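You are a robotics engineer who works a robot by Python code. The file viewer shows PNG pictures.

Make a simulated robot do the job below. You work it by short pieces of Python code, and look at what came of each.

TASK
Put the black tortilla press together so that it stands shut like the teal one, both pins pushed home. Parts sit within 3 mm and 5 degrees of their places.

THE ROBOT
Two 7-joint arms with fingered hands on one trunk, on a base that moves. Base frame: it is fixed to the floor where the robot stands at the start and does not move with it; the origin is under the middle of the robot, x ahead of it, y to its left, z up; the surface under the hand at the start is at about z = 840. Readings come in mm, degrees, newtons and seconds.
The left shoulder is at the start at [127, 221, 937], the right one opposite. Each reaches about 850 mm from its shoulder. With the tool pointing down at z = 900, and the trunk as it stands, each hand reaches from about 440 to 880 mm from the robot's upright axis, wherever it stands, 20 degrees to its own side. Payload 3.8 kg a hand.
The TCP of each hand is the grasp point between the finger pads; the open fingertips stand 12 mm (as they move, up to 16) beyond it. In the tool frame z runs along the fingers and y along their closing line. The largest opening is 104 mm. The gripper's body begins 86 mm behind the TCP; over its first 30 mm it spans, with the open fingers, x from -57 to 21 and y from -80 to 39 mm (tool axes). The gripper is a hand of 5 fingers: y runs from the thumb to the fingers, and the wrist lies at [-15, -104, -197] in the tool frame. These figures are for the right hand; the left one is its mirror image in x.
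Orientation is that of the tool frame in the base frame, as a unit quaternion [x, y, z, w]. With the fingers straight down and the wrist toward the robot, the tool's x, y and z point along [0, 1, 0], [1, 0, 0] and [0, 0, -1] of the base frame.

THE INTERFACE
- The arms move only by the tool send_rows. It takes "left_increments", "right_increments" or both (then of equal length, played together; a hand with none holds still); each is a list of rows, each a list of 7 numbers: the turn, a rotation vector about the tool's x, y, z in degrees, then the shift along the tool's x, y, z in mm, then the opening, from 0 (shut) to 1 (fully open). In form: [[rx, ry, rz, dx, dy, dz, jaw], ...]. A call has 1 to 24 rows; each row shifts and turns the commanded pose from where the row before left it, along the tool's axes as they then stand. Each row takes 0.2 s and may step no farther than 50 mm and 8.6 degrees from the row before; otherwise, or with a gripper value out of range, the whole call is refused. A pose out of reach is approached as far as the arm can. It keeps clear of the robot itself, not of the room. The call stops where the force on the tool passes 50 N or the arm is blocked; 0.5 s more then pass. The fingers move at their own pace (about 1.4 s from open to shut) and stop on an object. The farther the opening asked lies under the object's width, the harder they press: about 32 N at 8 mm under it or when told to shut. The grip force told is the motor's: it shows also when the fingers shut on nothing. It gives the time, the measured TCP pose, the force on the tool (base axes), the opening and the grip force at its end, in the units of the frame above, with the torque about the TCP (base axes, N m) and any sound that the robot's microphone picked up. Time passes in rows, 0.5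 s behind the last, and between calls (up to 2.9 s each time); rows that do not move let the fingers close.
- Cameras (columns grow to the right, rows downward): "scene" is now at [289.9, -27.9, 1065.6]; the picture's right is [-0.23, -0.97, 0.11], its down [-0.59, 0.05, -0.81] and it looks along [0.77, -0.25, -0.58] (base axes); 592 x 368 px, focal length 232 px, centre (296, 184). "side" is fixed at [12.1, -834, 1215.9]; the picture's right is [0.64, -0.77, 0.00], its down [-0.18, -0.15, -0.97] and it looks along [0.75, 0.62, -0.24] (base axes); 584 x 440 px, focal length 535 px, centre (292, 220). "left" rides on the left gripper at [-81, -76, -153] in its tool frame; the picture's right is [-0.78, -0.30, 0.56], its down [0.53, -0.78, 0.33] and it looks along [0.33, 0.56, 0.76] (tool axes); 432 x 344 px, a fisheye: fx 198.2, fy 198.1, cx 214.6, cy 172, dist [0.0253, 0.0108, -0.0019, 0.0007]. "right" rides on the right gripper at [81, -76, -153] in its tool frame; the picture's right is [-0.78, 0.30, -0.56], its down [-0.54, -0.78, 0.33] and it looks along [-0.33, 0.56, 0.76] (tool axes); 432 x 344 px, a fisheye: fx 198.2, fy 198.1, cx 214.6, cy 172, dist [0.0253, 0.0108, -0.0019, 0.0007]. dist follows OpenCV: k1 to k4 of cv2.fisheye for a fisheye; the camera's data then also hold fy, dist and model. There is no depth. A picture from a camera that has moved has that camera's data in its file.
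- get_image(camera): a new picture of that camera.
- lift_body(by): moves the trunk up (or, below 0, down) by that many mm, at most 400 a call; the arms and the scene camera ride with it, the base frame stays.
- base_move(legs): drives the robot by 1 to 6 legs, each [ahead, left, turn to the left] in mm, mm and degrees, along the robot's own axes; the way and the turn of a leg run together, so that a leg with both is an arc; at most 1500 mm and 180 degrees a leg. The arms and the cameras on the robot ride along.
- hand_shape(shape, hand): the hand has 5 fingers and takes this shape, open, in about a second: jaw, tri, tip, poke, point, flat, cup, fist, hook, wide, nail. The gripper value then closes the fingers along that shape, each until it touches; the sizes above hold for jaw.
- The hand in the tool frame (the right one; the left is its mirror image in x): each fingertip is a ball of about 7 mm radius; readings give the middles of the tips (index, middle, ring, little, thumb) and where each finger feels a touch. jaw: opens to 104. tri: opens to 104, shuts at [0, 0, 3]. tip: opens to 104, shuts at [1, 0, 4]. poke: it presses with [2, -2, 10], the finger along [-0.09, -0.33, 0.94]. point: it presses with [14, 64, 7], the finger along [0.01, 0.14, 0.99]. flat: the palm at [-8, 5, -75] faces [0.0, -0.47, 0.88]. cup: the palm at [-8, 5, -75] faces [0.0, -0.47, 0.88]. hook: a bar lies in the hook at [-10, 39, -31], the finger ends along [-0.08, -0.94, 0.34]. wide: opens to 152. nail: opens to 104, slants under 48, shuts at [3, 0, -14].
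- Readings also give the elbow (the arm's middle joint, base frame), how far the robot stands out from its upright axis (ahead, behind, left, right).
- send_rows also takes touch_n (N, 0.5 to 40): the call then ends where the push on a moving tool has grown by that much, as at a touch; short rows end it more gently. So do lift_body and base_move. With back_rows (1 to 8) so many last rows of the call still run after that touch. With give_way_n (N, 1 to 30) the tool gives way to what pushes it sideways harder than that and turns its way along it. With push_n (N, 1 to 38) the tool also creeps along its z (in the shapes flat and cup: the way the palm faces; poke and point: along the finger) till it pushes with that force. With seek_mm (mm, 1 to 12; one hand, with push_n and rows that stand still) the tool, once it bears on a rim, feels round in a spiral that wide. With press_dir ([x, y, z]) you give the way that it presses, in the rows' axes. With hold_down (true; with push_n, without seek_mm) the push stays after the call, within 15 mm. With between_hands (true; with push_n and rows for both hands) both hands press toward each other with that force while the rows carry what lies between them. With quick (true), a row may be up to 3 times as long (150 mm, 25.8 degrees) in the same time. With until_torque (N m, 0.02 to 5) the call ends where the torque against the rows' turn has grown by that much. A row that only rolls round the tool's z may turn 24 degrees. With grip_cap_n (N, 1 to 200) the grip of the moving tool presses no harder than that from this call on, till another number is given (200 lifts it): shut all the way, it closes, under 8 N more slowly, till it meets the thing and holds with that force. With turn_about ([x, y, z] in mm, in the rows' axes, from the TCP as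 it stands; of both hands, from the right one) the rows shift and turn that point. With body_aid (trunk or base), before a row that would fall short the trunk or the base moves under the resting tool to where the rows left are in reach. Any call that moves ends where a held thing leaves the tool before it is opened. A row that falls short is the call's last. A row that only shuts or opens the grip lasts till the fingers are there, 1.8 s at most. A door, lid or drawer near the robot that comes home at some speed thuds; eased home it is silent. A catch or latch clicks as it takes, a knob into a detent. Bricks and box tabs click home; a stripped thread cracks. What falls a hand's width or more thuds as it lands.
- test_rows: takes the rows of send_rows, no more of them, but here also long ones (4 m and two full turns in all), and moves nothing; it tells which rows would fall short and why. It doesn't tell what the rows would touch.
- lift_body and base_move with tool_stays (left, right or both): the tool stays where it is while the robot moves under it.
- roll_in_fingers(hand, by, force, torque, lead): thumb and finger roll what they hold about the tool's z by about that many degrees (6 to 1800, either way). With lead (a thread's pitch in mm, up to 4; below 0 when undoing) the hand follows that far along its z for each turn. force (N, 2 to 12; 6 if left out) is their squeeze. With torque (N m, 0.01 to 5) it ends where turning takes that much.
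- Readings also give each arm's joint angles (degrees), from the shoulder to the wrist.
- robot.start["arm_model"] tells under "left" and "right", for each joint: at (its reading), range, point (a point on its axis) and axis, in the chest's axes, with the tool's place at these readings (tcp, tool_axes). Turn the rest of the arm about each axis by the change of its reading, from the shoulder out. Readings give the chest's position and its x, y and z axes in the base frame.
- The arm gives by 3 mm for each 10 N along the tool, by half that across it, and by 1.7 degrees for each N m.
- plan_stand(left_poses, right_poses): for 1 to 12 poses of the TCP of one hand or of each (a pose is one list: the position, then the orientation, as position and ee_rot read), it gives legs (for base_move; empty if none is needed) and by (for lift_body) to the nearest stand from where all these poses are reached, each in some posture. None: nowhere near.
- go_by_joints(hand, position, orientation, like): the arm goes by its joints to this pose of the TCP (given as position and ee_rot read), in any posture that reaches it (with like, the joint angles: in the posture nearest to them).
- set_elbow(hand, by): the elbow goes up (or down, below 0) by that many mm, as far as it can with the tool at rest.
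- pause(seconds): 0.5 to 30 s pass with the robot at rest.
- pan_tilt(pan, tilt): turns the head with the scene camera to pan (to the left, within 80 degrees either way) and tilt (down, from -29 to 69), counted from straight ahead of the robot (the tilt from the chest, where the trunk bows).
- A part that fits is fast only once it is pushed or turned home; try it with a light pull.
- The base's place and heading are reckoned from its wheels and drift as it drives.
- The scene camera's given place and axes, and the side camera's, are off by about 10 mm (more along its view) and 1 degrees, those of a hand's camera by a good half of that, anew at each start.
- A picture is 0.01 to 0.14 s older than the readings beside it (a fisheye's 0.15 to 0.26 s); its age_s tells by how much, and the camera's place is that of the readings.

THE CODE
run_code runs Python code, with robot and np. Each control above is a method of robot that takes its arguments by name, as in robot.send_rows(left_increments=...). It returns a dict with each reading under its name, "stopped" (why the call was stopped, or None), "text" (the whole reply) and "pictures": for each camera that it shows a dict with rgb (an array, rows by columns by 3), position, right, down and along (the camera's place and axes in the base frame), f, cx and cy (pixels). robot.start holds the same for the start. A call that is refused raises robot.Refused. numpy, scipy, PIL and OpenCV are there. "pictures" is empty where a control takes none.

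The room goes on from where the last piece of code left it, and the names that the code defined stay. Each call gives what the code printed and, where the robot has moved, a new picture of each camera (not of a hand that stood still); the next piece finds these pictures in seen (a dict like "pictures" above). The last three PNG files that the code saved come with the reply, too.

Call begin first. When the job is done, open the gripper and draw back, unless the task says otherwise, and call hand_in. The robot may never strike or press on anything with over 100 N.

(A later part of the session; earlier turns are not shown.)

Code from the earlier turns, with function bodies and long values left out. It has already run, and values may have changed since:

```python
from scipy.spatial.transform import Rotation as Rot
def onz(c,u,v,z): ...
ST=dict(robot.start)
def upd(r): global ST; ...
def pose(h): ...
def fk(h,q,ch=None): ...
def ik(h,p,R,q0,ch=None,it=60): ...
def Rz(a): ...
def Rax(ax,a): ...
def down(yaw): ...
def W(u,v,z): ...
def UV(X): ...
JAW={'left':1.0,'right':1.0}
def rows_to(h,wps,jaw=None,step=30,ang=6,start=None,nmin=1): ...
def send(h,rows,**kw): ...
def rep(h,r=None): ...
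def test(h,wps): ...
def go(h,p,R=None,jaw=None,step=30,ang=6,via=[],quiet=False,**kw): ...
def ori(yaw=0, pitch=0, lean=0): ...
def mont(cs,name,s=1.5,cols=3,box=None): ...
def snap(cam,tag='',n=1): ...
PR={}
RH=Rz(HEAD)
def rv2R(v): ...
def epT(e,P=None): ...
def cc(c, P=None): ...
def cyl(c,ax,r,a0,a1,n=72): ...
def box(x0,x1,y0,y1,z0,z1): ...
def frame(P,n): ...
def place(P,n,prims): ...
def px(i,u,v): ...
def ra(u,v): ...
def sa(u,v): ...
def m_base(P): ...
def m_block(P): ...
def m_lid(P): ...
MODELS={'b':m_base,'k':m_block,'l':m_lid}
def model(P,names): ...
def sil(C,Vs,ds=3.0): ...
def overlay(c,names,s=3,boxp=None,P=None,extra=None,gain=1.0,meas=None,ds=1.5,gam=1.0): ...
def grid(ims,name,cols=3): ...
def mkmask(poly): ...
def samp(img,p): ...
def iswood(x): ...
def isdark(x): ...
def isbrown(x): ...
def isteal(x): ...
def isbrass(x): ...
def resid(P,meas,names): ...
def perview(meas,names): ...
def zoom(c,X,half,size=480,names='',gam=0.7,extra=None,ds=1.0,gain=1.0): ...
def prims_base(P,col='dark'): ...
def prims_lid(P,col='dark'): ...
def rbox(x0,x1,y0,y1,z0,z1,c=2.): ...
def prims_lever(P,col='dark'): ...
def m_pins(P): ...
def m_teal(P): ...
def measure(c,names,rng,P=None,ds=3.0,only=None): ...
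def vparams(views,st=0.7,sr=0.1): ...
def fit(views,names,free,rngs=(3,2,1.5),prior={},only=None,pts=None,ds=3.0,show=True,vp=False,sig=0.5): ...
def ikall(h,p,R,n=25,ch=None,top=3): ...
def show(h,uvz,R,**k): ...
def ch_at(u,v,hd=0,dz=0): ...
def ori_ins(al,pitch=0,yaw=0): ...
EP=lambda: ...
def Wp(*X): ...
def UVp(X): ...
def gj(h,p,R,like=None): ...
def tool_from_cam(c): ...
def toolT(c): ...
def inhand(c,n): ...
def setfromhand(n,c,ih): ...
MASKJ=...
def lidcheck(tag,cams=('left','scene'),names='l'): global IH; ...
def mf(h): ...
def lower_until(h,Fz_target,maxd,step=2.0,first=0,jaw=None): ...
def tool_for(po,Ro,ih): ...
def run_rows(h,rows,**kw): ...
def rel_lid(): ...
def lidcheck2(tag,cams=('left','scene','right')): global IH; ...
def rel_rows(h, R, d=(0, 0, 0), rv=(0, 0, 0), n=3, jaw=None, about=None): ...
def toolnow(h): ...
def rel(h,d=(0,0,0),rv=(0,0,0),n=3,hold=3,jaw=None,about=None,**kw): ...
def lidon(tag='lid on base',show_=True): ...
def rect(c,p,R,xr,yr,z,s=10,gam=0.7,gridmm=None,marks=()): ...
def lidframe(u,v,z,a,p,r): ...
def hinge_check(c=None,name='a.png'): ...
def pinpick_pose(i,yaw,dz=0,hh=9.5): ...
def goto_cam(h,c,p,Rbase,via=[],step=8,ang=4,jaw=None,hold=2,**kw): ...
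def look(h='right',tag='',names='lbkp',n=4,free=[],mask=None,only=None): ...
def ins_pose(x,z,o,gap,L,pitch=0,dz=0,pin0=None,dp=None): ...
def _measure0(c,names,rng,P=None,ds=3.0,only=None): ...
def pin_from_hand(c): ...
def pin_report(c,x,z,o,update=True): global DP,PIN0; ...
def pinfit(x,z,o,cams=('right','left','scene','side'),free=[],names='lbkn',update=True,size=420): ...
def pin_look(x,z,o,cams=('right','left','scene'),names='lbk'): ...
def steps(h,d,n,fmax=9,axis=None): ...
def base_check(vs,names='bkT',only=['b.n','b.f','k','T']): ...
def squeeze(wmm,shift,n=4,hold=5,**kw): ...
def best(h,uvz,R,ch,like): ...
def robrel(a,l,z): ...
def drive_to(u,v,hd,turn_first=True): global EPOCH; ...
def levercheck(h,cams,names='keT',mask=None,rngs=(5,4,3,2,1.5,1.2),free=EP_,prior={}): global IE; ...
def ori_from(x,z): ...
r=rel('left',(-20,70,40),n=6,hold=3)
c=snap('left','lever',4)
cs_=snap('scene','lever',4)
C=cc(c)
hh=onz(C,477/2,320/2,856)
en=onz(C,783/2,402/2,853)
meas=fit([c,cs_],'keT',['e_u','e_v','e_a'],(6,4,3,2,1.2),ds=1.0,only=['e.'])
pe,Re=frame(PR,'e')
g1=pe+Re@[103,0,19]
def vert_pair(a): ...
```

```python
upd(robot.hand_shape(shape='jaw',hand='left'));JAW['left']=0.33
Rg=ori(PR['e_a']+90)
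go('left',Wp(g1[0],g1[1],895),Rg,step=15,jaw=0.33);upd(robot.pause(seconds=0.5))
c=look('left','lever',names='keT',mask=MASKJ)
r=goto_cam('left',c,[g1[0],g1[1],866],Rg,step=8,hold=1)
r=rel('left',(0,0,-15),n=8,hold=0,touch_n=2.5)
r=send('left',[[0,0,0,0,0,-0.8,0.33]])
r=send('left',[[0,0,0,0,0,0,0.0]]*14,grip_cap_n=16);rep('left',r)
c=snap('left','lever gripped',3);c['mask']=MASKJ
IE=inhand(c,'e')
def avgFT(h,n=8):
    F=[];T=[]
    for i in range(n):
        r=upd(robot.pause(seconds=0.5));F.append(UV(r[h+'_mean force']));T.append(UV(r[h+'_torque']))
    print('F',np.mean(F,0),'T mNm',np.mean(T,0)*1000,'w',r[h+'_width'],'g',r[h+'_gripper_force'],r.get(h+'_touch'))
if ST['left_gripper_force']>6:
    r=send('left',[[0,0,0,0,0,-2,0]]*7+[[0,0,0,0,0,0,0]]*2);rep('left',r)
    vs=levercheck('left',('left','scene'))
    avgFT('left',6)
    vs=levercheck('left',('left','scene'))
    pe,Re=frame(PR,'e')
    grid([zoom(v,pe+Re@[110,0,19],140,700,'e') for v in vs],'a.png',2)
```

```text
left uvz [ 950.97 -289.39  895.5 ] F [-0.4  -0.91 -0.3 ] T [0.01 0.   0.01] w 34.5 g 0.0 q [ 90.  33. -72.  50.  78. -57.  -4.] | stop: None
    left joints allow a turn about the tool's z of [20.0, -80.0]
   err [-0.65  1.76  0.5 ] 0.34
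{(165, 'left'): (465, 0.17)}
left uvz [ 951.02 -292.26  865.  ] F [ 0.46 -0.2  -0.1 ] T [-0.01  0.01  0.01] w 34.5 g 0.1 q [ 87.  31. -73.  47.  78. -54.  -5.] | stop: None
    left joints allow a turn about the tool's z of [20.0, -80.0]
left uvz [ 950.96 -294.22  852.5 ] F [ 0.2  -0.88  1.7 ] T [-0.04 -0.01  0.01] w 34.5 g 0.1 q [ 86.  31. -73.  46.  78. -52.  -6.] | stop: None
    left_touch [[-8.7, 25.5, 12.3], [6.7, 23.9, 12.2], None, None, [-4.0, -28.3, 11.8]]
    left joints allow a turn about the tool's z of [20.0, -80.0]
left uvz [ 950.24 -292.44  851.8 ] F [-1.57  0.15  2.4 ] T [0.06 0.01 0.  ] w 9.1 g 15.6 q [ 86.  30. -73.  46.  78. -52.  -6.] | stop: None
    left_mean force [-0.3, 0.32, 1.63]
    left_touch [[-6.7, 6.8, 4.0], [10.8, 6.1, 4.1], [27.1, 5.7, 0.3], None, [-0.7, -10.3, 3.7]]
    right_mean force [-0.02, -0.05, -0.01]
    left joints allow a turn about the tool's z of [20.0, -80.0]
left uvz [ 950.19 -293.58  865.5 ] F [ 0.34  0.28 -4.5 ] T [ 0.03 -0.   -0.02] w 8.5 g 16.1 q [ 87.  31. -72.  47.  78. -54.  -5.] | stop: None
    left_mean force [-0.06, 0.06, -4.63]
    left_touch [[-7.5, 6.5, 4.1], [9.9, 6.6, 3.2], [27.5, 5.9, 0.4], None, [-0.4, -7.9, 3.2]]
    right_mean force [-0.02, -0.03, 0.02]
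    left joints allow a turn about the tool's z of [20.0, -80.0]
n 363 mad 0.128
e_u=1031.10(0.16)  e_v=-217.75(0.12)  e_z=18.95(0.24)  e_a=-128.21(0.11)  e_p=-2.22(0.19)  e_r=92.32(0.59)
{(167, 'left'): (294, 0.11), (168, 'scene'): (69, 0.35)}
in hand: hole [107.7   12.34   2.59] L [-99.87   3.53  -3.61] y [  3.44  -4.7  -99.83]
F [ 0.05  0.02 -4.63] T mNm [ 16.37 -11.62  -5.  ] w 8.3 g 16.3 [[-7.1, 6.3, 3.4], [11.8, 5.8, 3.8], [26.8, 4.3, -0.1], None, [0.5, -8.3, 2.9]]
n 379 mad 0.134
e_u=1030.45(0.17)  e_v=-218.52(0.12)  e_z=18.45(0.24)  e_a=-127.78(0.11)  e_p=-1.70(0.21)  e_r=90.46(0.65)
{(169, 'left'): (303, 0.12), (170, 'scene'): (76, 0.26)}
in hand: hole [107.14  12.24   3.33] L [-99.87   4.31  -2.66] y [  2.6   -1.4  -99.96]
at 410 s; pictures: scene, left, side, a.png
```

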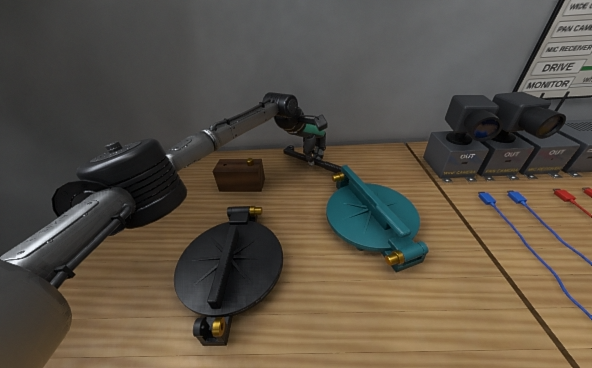

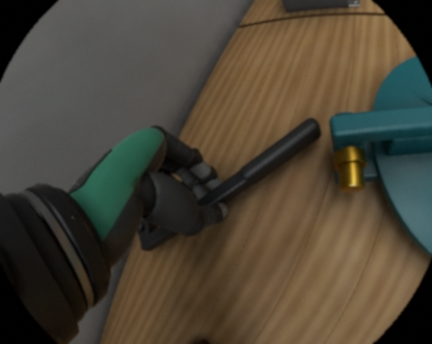

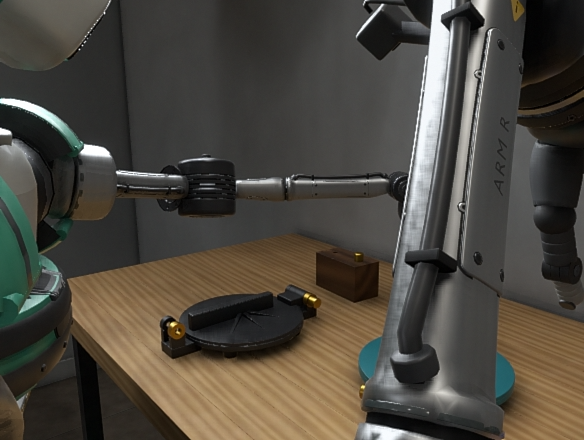

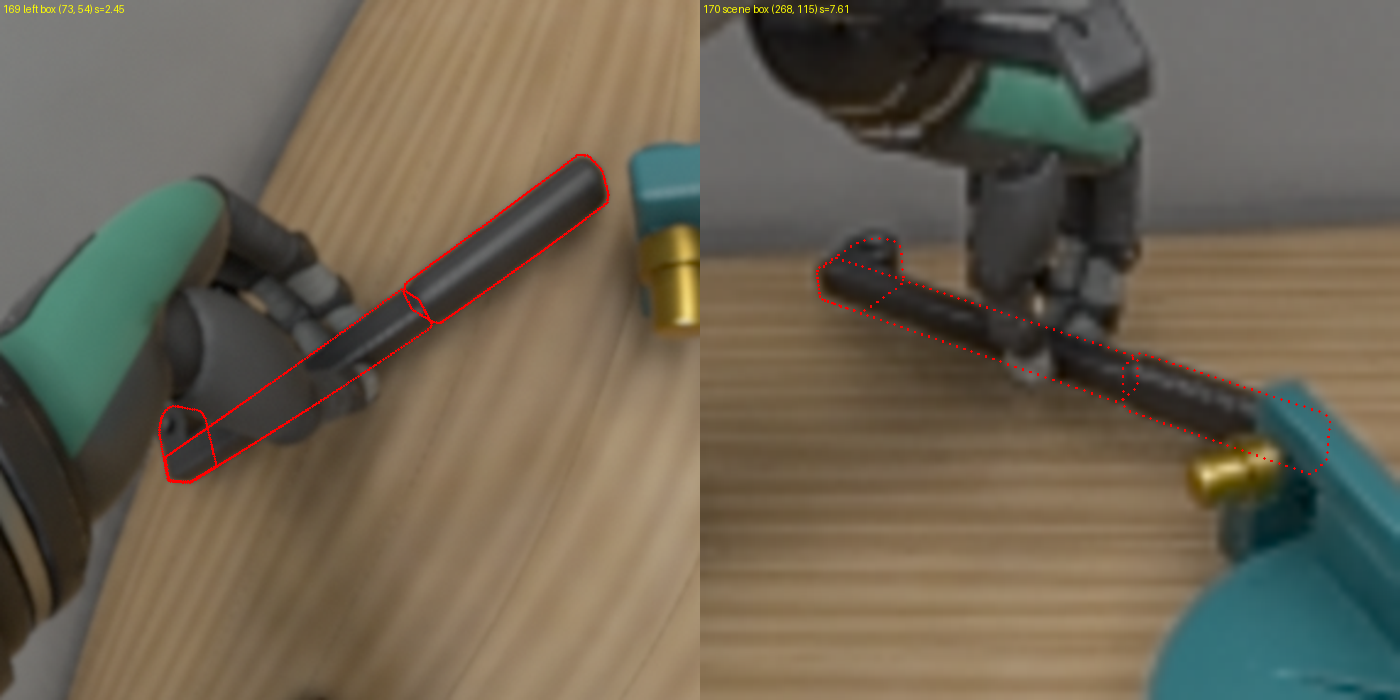

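```python
r=rel('left',(12,8,25),n=5,hold=0)
r=rel('left',(0,0,85),n=8,hold=0)
r=go('left',robrel(600,200,985),ori(-15),step=15,ang=4)
print(UVp(ST['right_elbow']),UVp(ST['left_elbow']))
drive_to(60,-20,10,turn_first=False)
upd(robot.pan_tilt(pan=-5,tilt=30));upd(robot.pause(seconds=0.6))
vs=[snap(k,'ep4',3) for k in('scene','right')]
meas=fit(vs,'bklT',EP(),(8,5,3,1.5),vp=True);perview(meas,'bklT')
rep('left');rep('right');print(ST.get('left_touch'))
vs=levercheck('left',('left','scene'),names='e')
pe,Re=frame(PR,'e')
grid([zoom(v,pe+Re@[110,0,19],140,700,'e') for v in vs],'a.png',2)
```

```text
left uvz [ 963.24 -284.3   891.1 ] F [ 0.02 -0.51 -4.7 ] T [ 0.06 -0.02  0.01] w 8.2 g 16.5 q [ 90.  30. -71.  43.  79. -56.  -9.] | stop: None
    left_touch [[-7.7, 7.0, 4.4], [11.0, 6.2, 3.2], [26.9, 4.8, 0.5], None, [-0.4, -7.9, 3.2]]
    left joints allow a turn about the tool's z of [10.0, -70.0]
left uvz [ 963.32 -284.18  974.6 ] F [-0.94  0.09 -5.5 ] T [-0.01  0.02  0.02] w 8.2 g 15.8 q [ 99.  29. -72.  42.  81. -64.  -8.] | stop: None
    left_touch [[-6.6, 6.9, 4.1], [10.4, 7.0, 4.3], [27.5, 5.4, -0.2], None, [-0.9, -8.3, 2.9]]
    left joints allow a turn about the tool's z of [10.0, -70.0]
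left uvz [ 803.53 -280.23  984.6 ] F [-0.17 -0.14 -4.7 ] T [0.03 0.02 0.  ] w 8.2 g 16.7 q [ 98.  52. -77. 103.  60. -80.  57.] | stop: None
    left_touch [[-7.3, 6.8, 3.8], [11.3, 6.4, 4.3], [26.8, 4.5, 0.1], None, [0.1, -8.4, 3.2]]
    left joints allow a turn about the tool's z of [130.0, -130.0]
   err [-1.93  0.62 -0.4 ] 0.48
[ 223.18 -742.29 1016.  ] [ 577.05   61.65 1116.  ]
stop None [ 63.14 -19.23   0.  ] 10.7 ['left_touch']
n 599 mad 0.221
ep4_x=-0.91(0.62)  ep4_y=-2.43(0.64)  ep4_a=-0.15(0.08)
{(171, 'scene'): (256, 0.19), (172, 'right'): (343, 0.28)}
left uvz [613.16 288.32 984.7 ] F [-0.19 -0.04 -3.9 ] T [0.05 0.01 0.02] w 8.3 g 16.2 q [ 98.  52. -77. 103.  60. -80.  56.] | stop: None
right uvz [ 604.6  -181.85 1098.9 ] F [ 0.97  0.22 -0.3 ] T [ 0.01  0.   -0.03] w 41.7 g 0.1 q [  60.   49.   -9.  121.   60. -102.   23.] | stop: None
[[-6.7, 7.0, 3.6], [9.7, 5.6, 3.8], [27.4, 5.2, 0.1], None, [-0.1, -8.0, 2.7]]
n 240 mad 0.062
e_u=593.40(1.31)  e_v=389.73(0.43)  e_z=140.75(2.36)  e_a=-69.84(0.41)  e_p=0.36(0.69)  e_r=87.48(0.71)
{(173, 'left'): (187, 0.05), (174, 'scene'): (53, 0.11)}
in hand: hole [106.3   12.47   2.97] L [-99.85   5.44   0.87] y [ -0.6    5.   -99.87]
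at 422 s; pictures: scene, right, left, side, a.png
```

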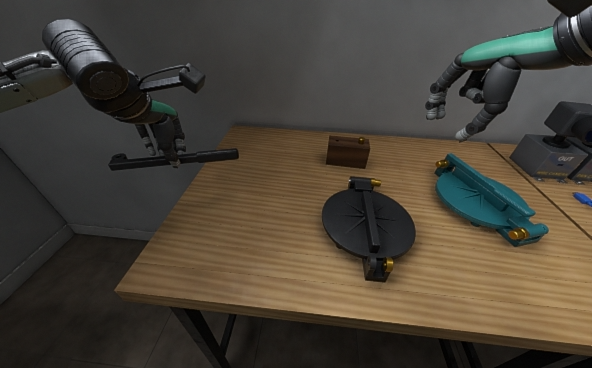

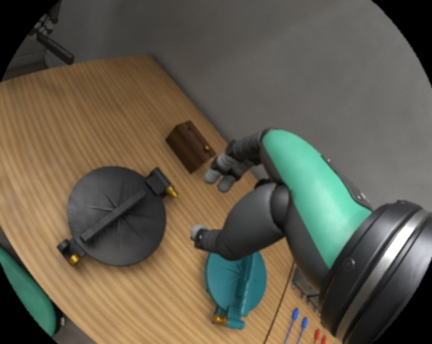

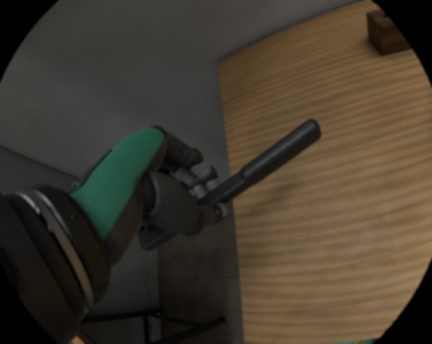

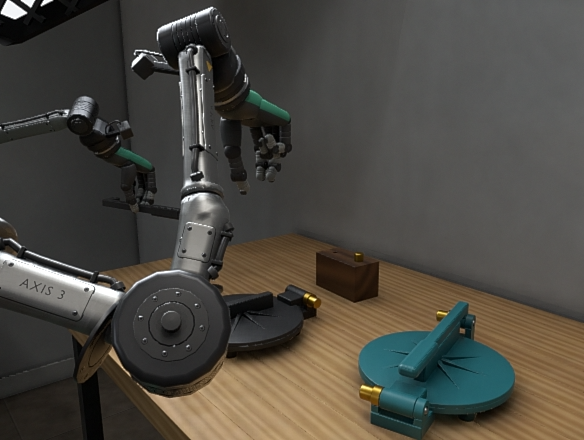

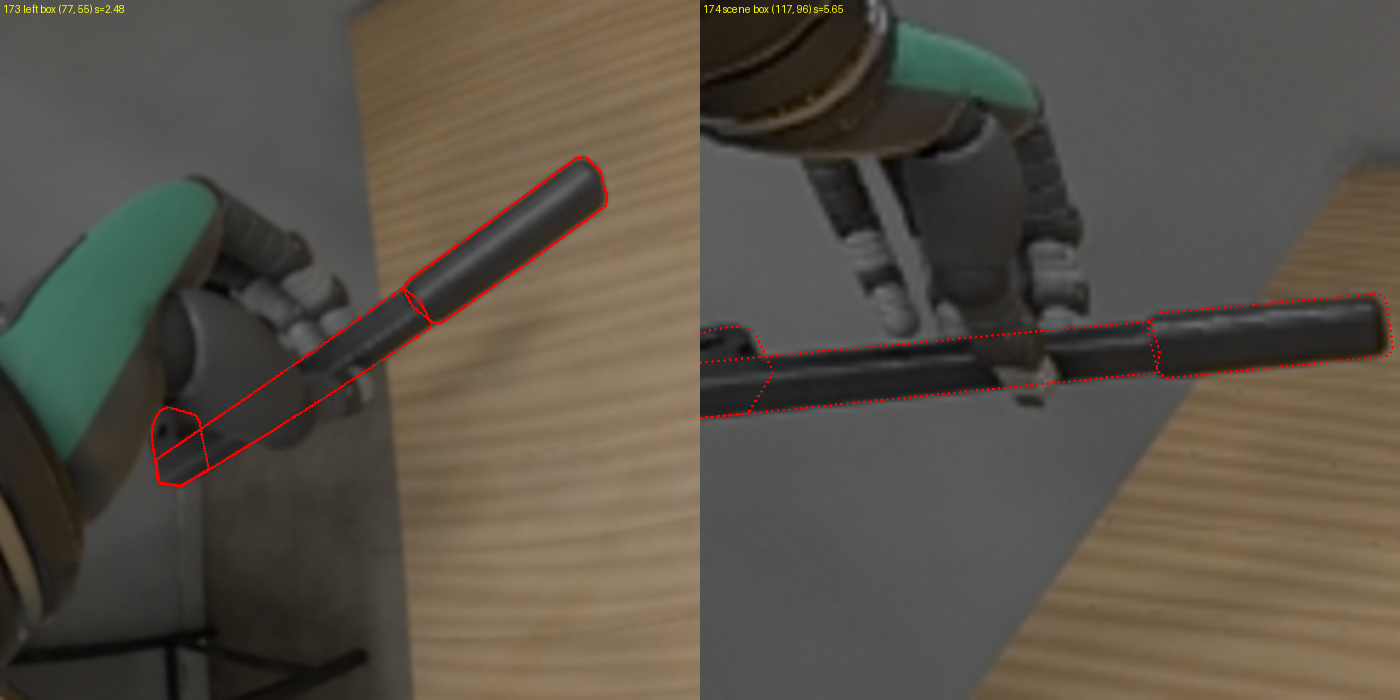

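```python
RL,RR=vert_pair(-72)
# lever wanted: L up, y = -z_L, top = -y_L
Re_w=RH.T@np.array([-RL[:,0],-RL[:,2],-RL[:,1]]).T
hole=np.array([640,150,840+11.5+14])-Re_w@[0,0,19]
pL,RLt=tool_for(hole,Re_w,IE);print(pL)
wps=[(Wp(630,190,1010),ori(15,0,-45)),(Wp(pL+[0,0,30]),RH@RLt),(Wp(pL),RH@RLt)]
print(test('left',wps).split('\n')[0])
r=go('left',*wps[-1],via=wps[:-1],step=8,ang=4);print(UVp(ST['left_elbow']))
upd(robot.hand_shape(shape='jaw',hand='right'));JAW['right']=0.45
def right_grip_pose(x,back=0):
    pe,Re=frame(PR,'e');R=np.array([-Re[:,0],Re[:,1],-Re[:,2]]).T
    return pe+Re@[x,0,18.9+3.0+back],R
c=snap('left','lever',2);setfromhand('e',c,IE) if False else None
pt,Rt=toolT(c);print(pt+Rt@IE[0],Rt@IE[1])
```

```text
[639.65 153.02 970.94]
every row is in reach
left uvz [639.36 155.72 968.7 ] F [ 0.28  0.58 -4.6 ] T [ 0.01 -0.01  0.01] w 8.8 g 16.7 q [ 57.  55. -65. 102.  67.   9.  85.] | stop: None
    left_touch [[-6.0, 7.1, 4.2], [11.0, 4.9, 2.9], [27.4, 4.1, -0.7], None, [0.3, -9.1, 3.4]]
    left joints allow a turn about the tool's z of [120.0, -180.0]
   err [-0.5   0.16 -2.24] 0.28
[ 184.68  455.14 1000.9 ]
[657.3  156.28 863.3 ] [[-0.   -0.31 -0.95]
 [ 0.    0.95 -0.31]
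 [ 1.   -0.   -0.  ]]
at 430 s; pictures: scene, right, left, side
```

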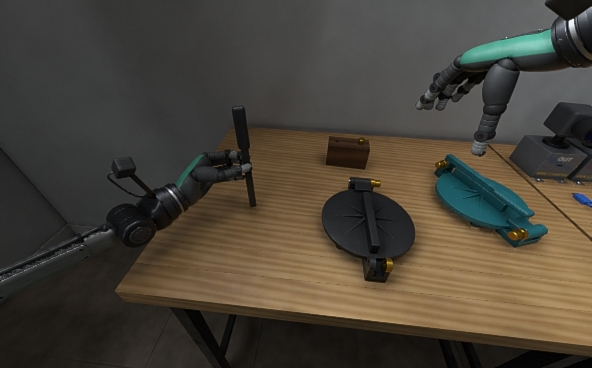

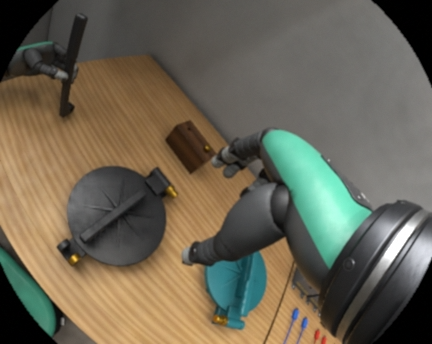

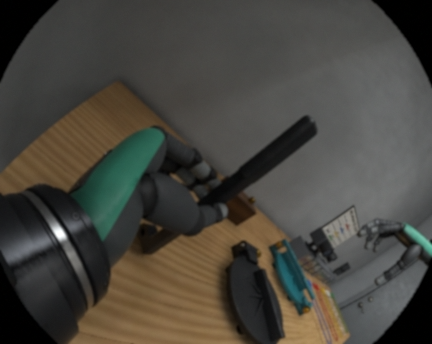

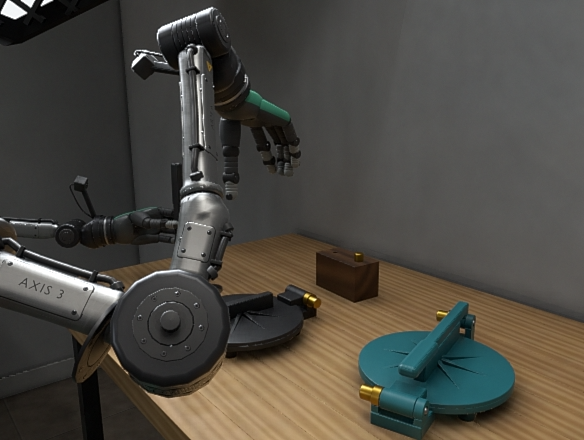

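```python
FR0=np.eye(3)
_frame=frame
def frame(P,n):
    if n=='f':return np.array([P['f_u'],P['f_v'],P['f_z']]),rv2R([P['f_x'],P['f_y'],P['f_w']])@FR0
    return _frame(P,n)
def setf(p,R):
    global FR0
    FR0=np.array(R);PR.update(f_u=float(p[0]),f_v=float(p[1]),f_z=float(p[2]),f_x=0.,f_y=0.,f_w=0.)
MODELS['f']=lambda P:place(P,'f',prims_lever(P))
FP=['f_u','f_v','f_z','f_x','f_y','f_w']
_iswood=iswood
def iswall(x): return (np.abs(x[...,0]-x[...,2])<10)&(x[...,0]>68)
def lever_fit(vs,rngs=(5,4,3,2,1.5,1.2),wall=True,prior={},free=FP):
    global iswood
    if wall:iswood=lambda x:_iswood(x)|iswall(x)
    try: meas=fit(vs,'f',free,rngs,prior,ds=1.0);perview(meas,'f')
    finally: iswood=_iswood
    p,R=frame(PR,'f');print('hole',p,'L',R[:,0]*100,'y',R[:,1]*100)
def right_grip_pose(x,back=0):
    pe,Re=frame(PR,'f');R=np.array([-Re[:,0],Re[:,1],-Re[:,2]]).T
    return pe+Re@[x,0,18.9+3.0+back],R
setf(pt+Rt@IE[0],Rt@IE[1])
p,R=right_grip_pose(158,70)
wps=[(Wp(590,-40,1060),ori(60,0,-40)),(Wp(p),RH@R)]
print(test('right',wps+[(Wp(right_grip_pose(158)[0]),RH@R)]))
r=go('right',*wps[-1],via=wps[:-1],step=15,ang=5,jaw=0.45);print(UVp(ST['right_elbow']))
upd(robot.pause(seconds=0.6))
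vs=[snap(k,'handover',4) for k in('left','right','scene','side')];vs[0]['mask']=MASKJ
fit(vs[:3],'bklT',[],(3,2,1.5),ds=2.,vp=True,show=False)
lever_fit(vs);IE=inhand(vs[0],'f');print(IE[0],IE[1]*100)
pe,Re=frame(PR,'f')
grid([zoom(v,pe+Re@[110,0,19],150,600,'f') for v in vs],'a.png',2)
```

```text
every row is in reach
right fingertips at the last pose, as now bent (base frame): [[651.0, 65.0, 1016.0], [652.0, 64.0, 1033.0], [650.0, 57.0, 1049.0], [634.0, 54.0, 1065.0], [660.0, -52.0, 1022.0]]
right uvz [ 568.19  130.56 1021.7 ] F [ 0.93 -0.91  0.3 ] T [ 0.04 -0.02  0.  ] w 47.1 g 0.1 q [ 62.  40. -69. 127.  -9. -37. -22.] | stop: None
    left_touch [[-5.7, 7.9, 3.9], [11.0, 6.2, 4.0], [27.6, 3.5, 0.0], None, [1.6, -8.9, 2.9]]
    right joints allow a turn about the tool's z of [50.0, -190.0]
   err [-1.78  0.31  0.51] 0.32
[ 389.16 -355.07  975.4 ]
n 523 mad 0.084
f_u=654.07(0.18)  f_v=156.02(0.18)  f_z=861.33(0.14)  f_x=-1.63(0.05)  f_y=0.82(0.06)  f_w=3.70(0.39)
{(176, 'left'): (215, 0.05), (177, 'right'): (199, 0.09), (178, 'scene'): (58, 0.24), (179, 'side'): (51, 0.23)}
hole [654.07 156.02 861.33] L [ 1.19  2.95 99.95] y [-37.1   92.84  -2.3 ]
[108.58   8.19   1.96] [[-99.69   1.11  -7.83]
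 [  7.81  -1.47 -99.68]
 [ -1.22 -99.98   1.38]]
at 437 s; pictures: scene, right, side, a.png
```

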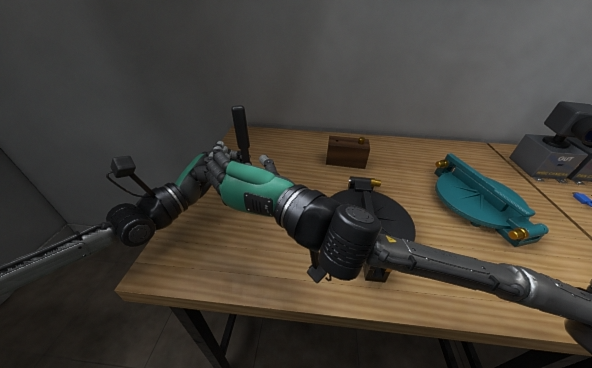

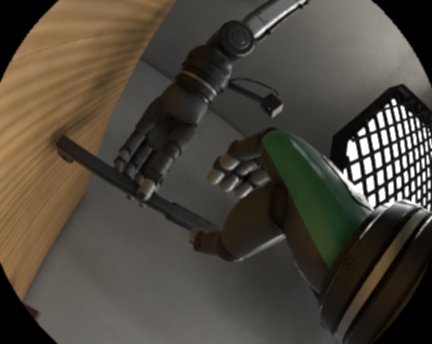

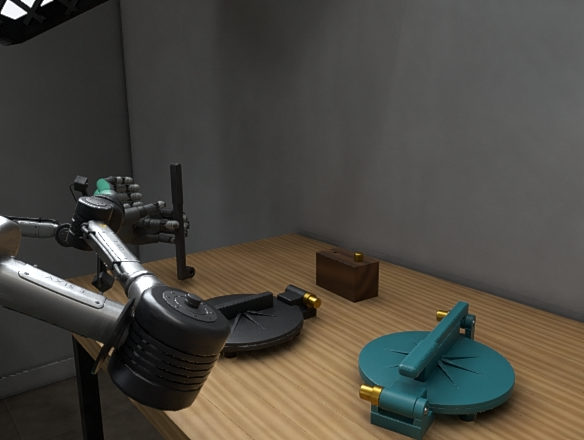

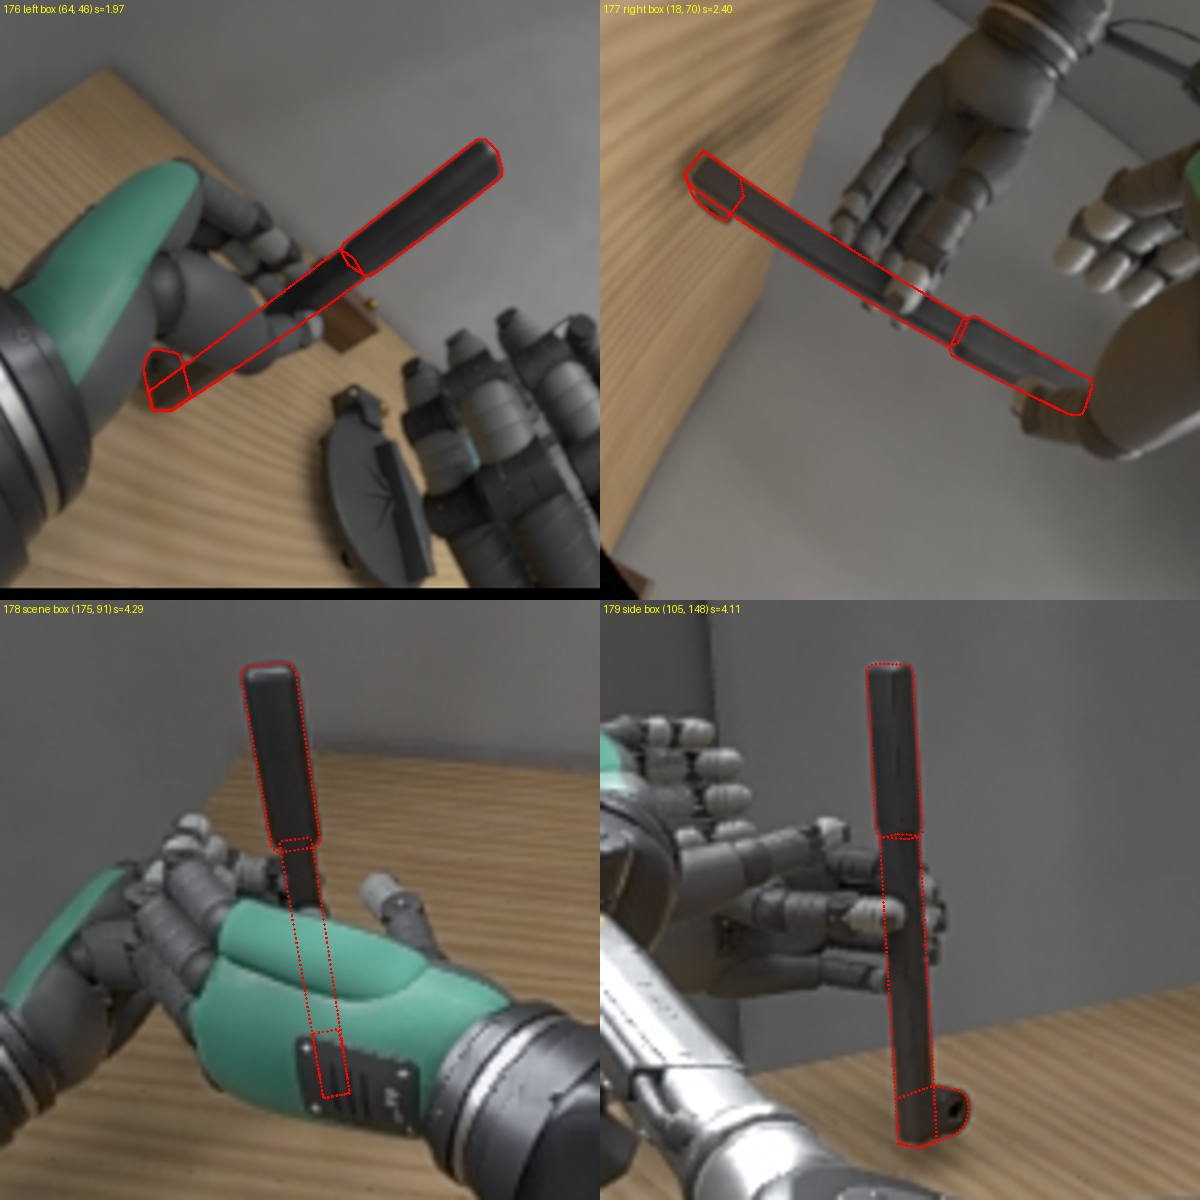

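```python
r=upd(robot.set_elbow(hand='right',by=60));print(UVp(ST['right_elbow']))
c=snap('right','handover',3);lever_fit([c],rngs=(3,2),free=[]) if False else None
fit([c],'f',[],(3,2),vp=True,show=False)
p0,R=right_grip_pose(158,35);p,R=right_grip_pose(158,0)
r=goto_cam('right',c,p,RH@R,via=[(p0,RH@R)],step=6,touch_n=3)
upd(robot.pause(seconds=0.5))
vs=[snap(k,'handover',4) for k in('left','right','scene','side')];vs[0]['mask']=MASKJ
fit(vs[:3],'bklT',[],(3,2,1.5),ds=2.,vp=True,show=False)
lever_fit(vs,rngs=(3,2,1.5));pe,Re=frame(PR,'f')
pt,Rt=toolT(vs[1]);tips=np.array(ST['right_fingertips']);print((pt+tips@Rt.T-pe)@Re)
grid([zoom(v,pe+Re@[140,0,19],90,600,'f',extra=pt+tips@Rt.T) for v in vs],'a.png',2)
```

```text
[ 412.72 -358.52 1035.9 ]
right uvz [ 634.48  154.18 1022.3 ] F [ 0.27  0.16 -0.2 ] T [-0.02 -0.04  0.01] w 47.1 g 0.1 q [ 84.  38. -85. 112. -10. -25.  -4.] | stop: None
    left_mean force [-0.38, 0.07, -5.16]
    left_touch [[-6.3, 7.3, 4.2], [10.3, 5.1, 4.1], [26.6, 3.8, -0.6], None, [-0.4, -8.8, 3.0]]
    right_mean force [-0.51, 0.22, -0.71]
    right joints allow a turn about the tool's z of [60.0, -120.0]
n 328 mad 0.127
f_u=657.32(0.28)  f_v=157.16(0.27)  f_z=861.57(0.14)  f_x=-0.88(0.09)  f_y=0.17(0.08)  f_w=-2.48(0.58)
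{(181, 'left'): (52, 0.12), (182, 'right'): (238, 0.11), (183, 'scene'): (19, 0.23), (184, 'side'): (19, 1.03)}
hole [657.32 157.16 861.57] L [ 0.18  1.6  99.99] y [-26.87  96.31  -1.5 ]
[[153.88  28.22  24.46]
 [170.18  29.13  25.08]
 [187.21  29.31  27.92]
 [202.73  29.41  39.93]
 [159.71 -32.21  18.25]]
at 442 s; pictures: scene, right, side, a.png
```

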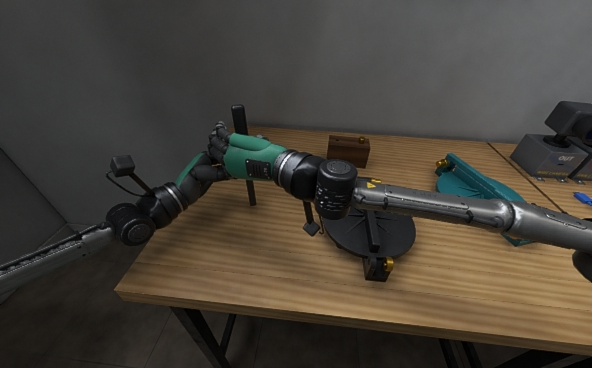

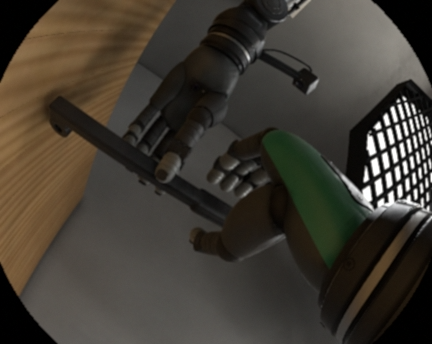

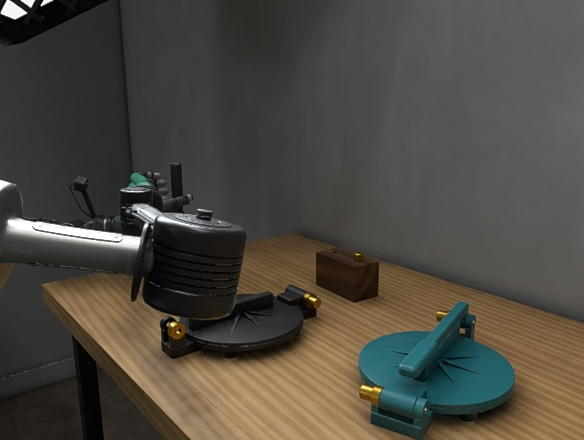

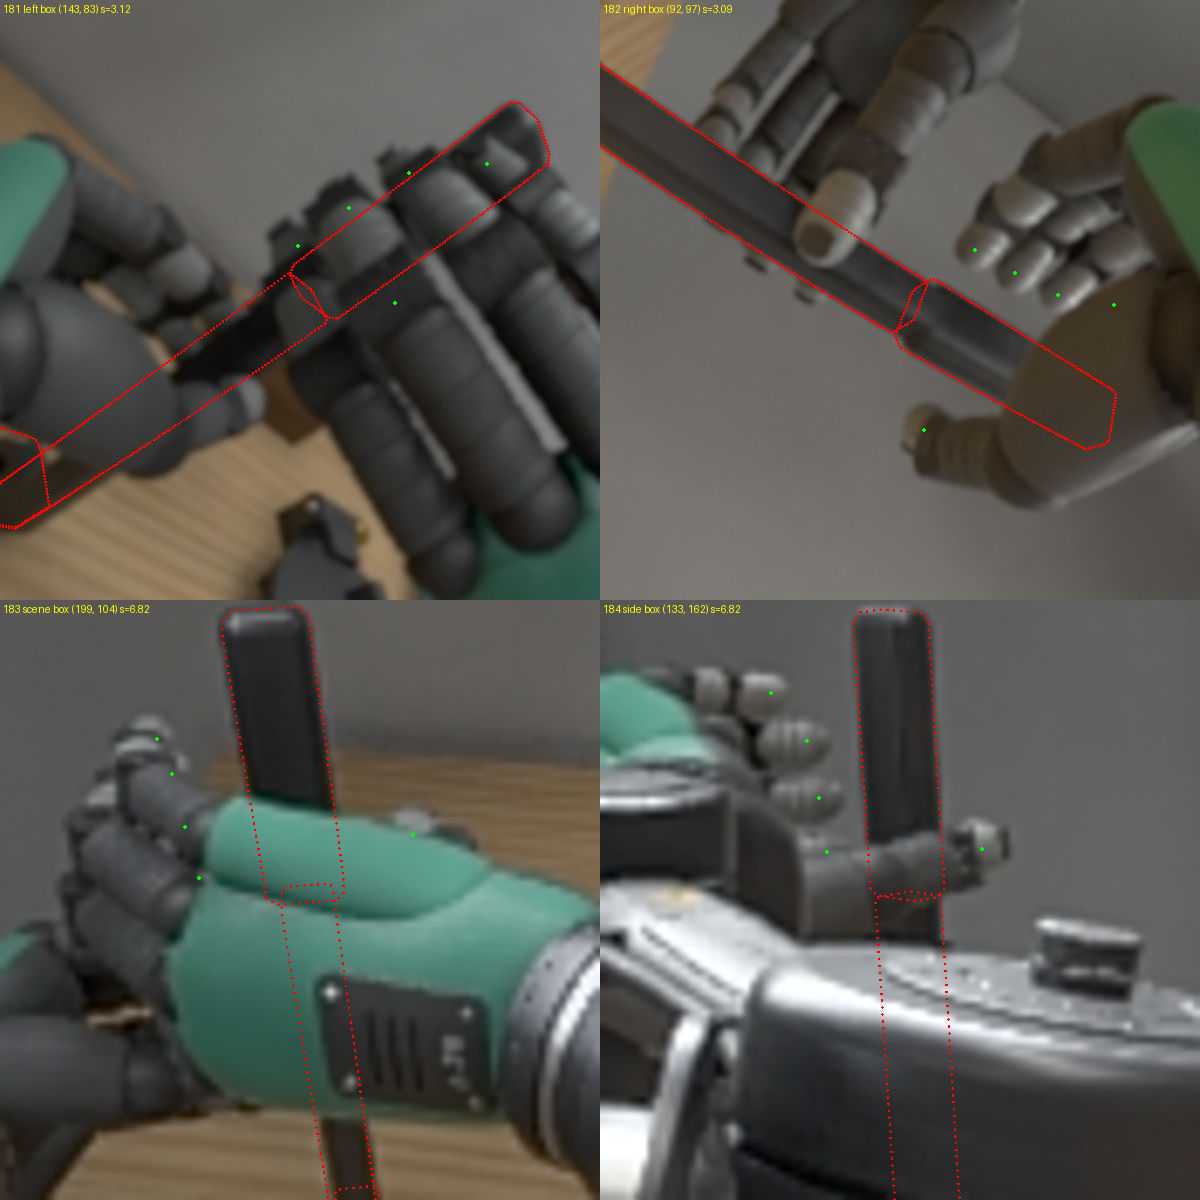

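```python
pw,Rw=right_grip_pose(158,-0.7);Rw=Rw@rv2R(0.5*np.degrees(Rot.from_matrix(Rw.T@Rt).as_rotvec()))
r=goto_cam('right',vs[1],pw,RH@Rw,step=2,ang=1.5,hold=1)
r=send('right',[[0,0,0,0,0,0,0.0]]*14,grip_cap_n=16);rep('right',r);rep('left')
vs=[snap(k,'handover',4) for k in('left','right','scene','side')];vs[0]['mask']=MASKJ
grid([zoom(v,pe+Re@[140,0,19],90,600,'f') for v in vs],'a.png',2)
```

```text
right uvz [ 638.42  156.22 1021.3 ] F [0.01 0.41 0.4 ] T [0.01 0.   0.  ] w 47.1 g 0.1 q [ 83.  37. -85. 112. -10. -29.  -4.] | stop: None
    left_touch [[-5.4, 7.7, 4.2], [10.8, 5.0, 4.4], [27.4, 4.5, 0.6], None, [0.4, -9.0, 3.0]]
    right joints allow a turn about the tool's z of [40.0, -230.0]
right uvz [ 638.11  156.25 1021.4 ] F [-0.22  0.05 -0.8 ] T [-0.01  0.05 -0.02] w 17.6 g 15.6 q [ 83.  37. -85. 112. -10. -29.  -4.] | stop: None
    left_mean force [-0.08, -0.29, -4.72]
    left_touch [[-6.0, 7.2, 3.9], [11.1, 5.5, 3.3], [27.4, 3.9, -0.9], None, [-0.4, -8.6, 3.4]]
    right_mean force [0.08, 0.09, 0.14]
    right_touch [[6.0, 10.1, 3.9], [-10.6, 8.6, 4.4], [-27.9, 8.9, 0.0], None, [0.1, -13.8, 3.0]]
    right joints allow a turn about the tool's z of [40.0, -230.0]
left uvz [639.48 155.64 968.8 ] F [-1.   -0.13 -5.  ] T [0.04 0.01 0.01] w 8.3 g 16.0 q [ 59.  56. -68. 102.  72.  10.  82.] | stop: None
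at 447 s; pictures: scene, right, side, a.png
```

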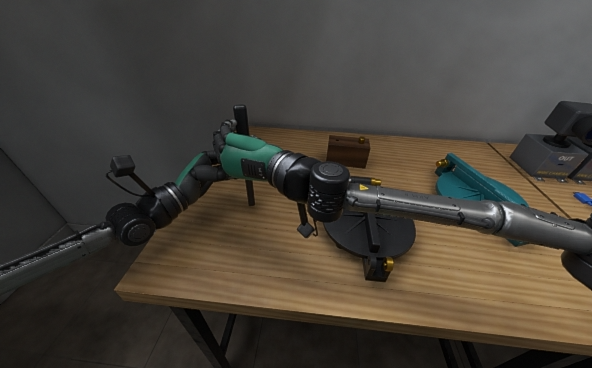

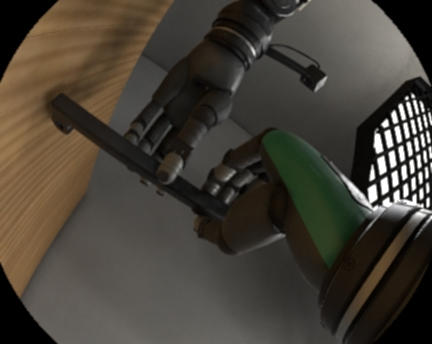

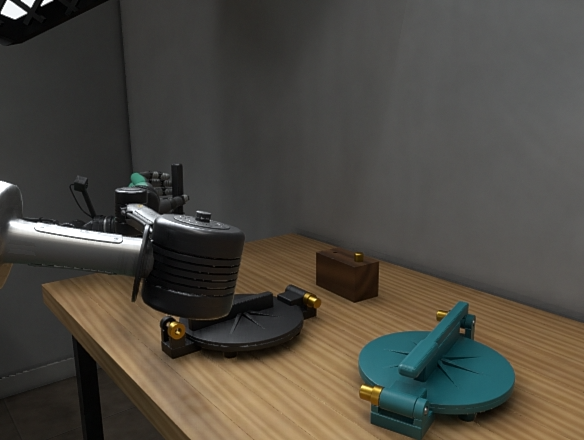

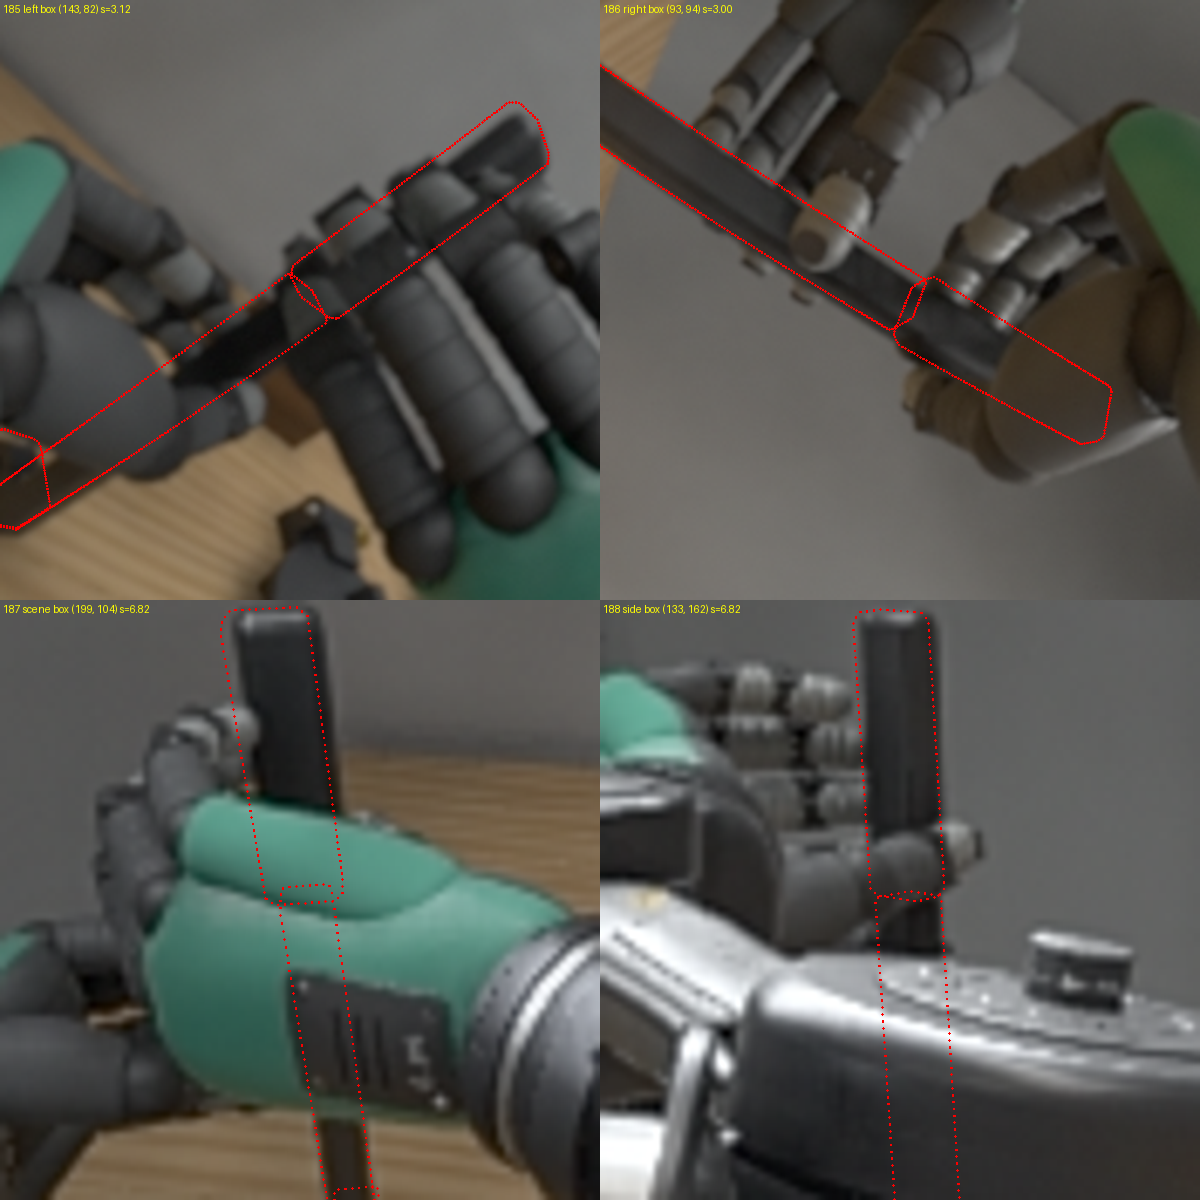

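```python
r=send('left',[[0,0,0,0,0,0,0.36]]*5);rep('left',r);rep('right')
r=rel('left',(0,0,-43),n=8,hold=2,touch_n=3)
vs=[snap(k,'handover',4) for k in('left','right','scene','side')];vs[0]['mask']=MASKJ
fit(vs[:3],'bklT',[],(3,2,1.5),ds=2.,vp=True,show=False)
lever_fit(vs,rngs=(5,4,3,2,1.5));pe,Re=frame(PR,'f')
pt,Rt=toolT(vs[0]);tips=np.array(ST['left_fingertips']);print((pt+tips@Rt.T-pe)@Re)
IER=inhand(vs[1],'f');print(IER[0],IER[1]*100)
grid([zoom(v,pe+Re@[100,0,19],130,600,'f',extra=pt+tips@Rt.T) for v in vs],'a.png',2)
```

```text
left uvz [639.39 156.03 968.9 ] F [ 0.35 -0.64 -0.3 ] T [ 0.   -0.01  0.02] w 35.3 g 0.0 q [ 59.  56. -68. 102.  72.  10.  82.] | stop: None
    left_mean force [0.26, -0.1, -0.9]
    right_mean force [0.02, 0.03, 0.06]
    right_touch [[5.8, 9.4, 4.4], [-9.7, 9.1, 3.5], [-25.3, 8.2, -0.3], None, [0.5, -14.0, 2.6]]
    left joints allow a turn about the tool's z of [120.0, -180.0]
right uvz [ 638.87  156.94 1019.5 ] F [ 0.03  0.31 -0.3 ] T [-0.02  0.03  0.01] w 17.2 g 16.1 q [ 83.  36. -85. 112. -10. -29.  -4.] | stop: None
left uvz [640.55 157.22 926.7 ] F [-0.23 -0.77 -0.7 ] T [ 0.   -0.01 -0.03] w 35.3 g 0.1 q [ 59.  54. -74.  97.  66.  16.  86.] | stop: None
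    left_mean force [-0.22, -0.06, 0.05]
    right_mean force [0.02, -0.11, 0.26]
    right_touch [[6.0, 9.9, 4.2], [-10.1, 9.9, 3.9], [-27.2, 8.8, -0.5], None, [-0.2, -14.1, 2.5]]
    left joints allow a turn about the tool's z of [100.0, -170.0]
n 376 mad 0.165
f_u=651.55(0.18)  f_v=160.04(0.25)  f_z=857.53(0.19)  f_x=0.52(0.06)  f_y=2.15(0.06)  f_w=-0.31(0.74)
{(189, 'left'): (118, 0.31), (190, 'right'): (190, 0.1), (191, 'scene'): (35, 0.37), (192, 'side'): (33, 0.49)}
hole [651.55 160.04 857.53] L [ 3.6  -0.84 99.93] y [-30.46  95.23   1.9 ]
[[ 77.78  -2.57 -10.95]
 [ 59.24  -3.98 -13.16]
 [ 43.5    0.35 -16.  ]
 [ 29.22  11.55 -17.22]
 [ 66.24  -4.55  40.11]]
[161.38   4.2   18.07] [[-99.92  -3.74  -1.23]
 [ -3.76  99.91   1.76]
 [  1.16   1.8  -99.98]]
at 452 s; pictures: scene, left, side, a.png
```

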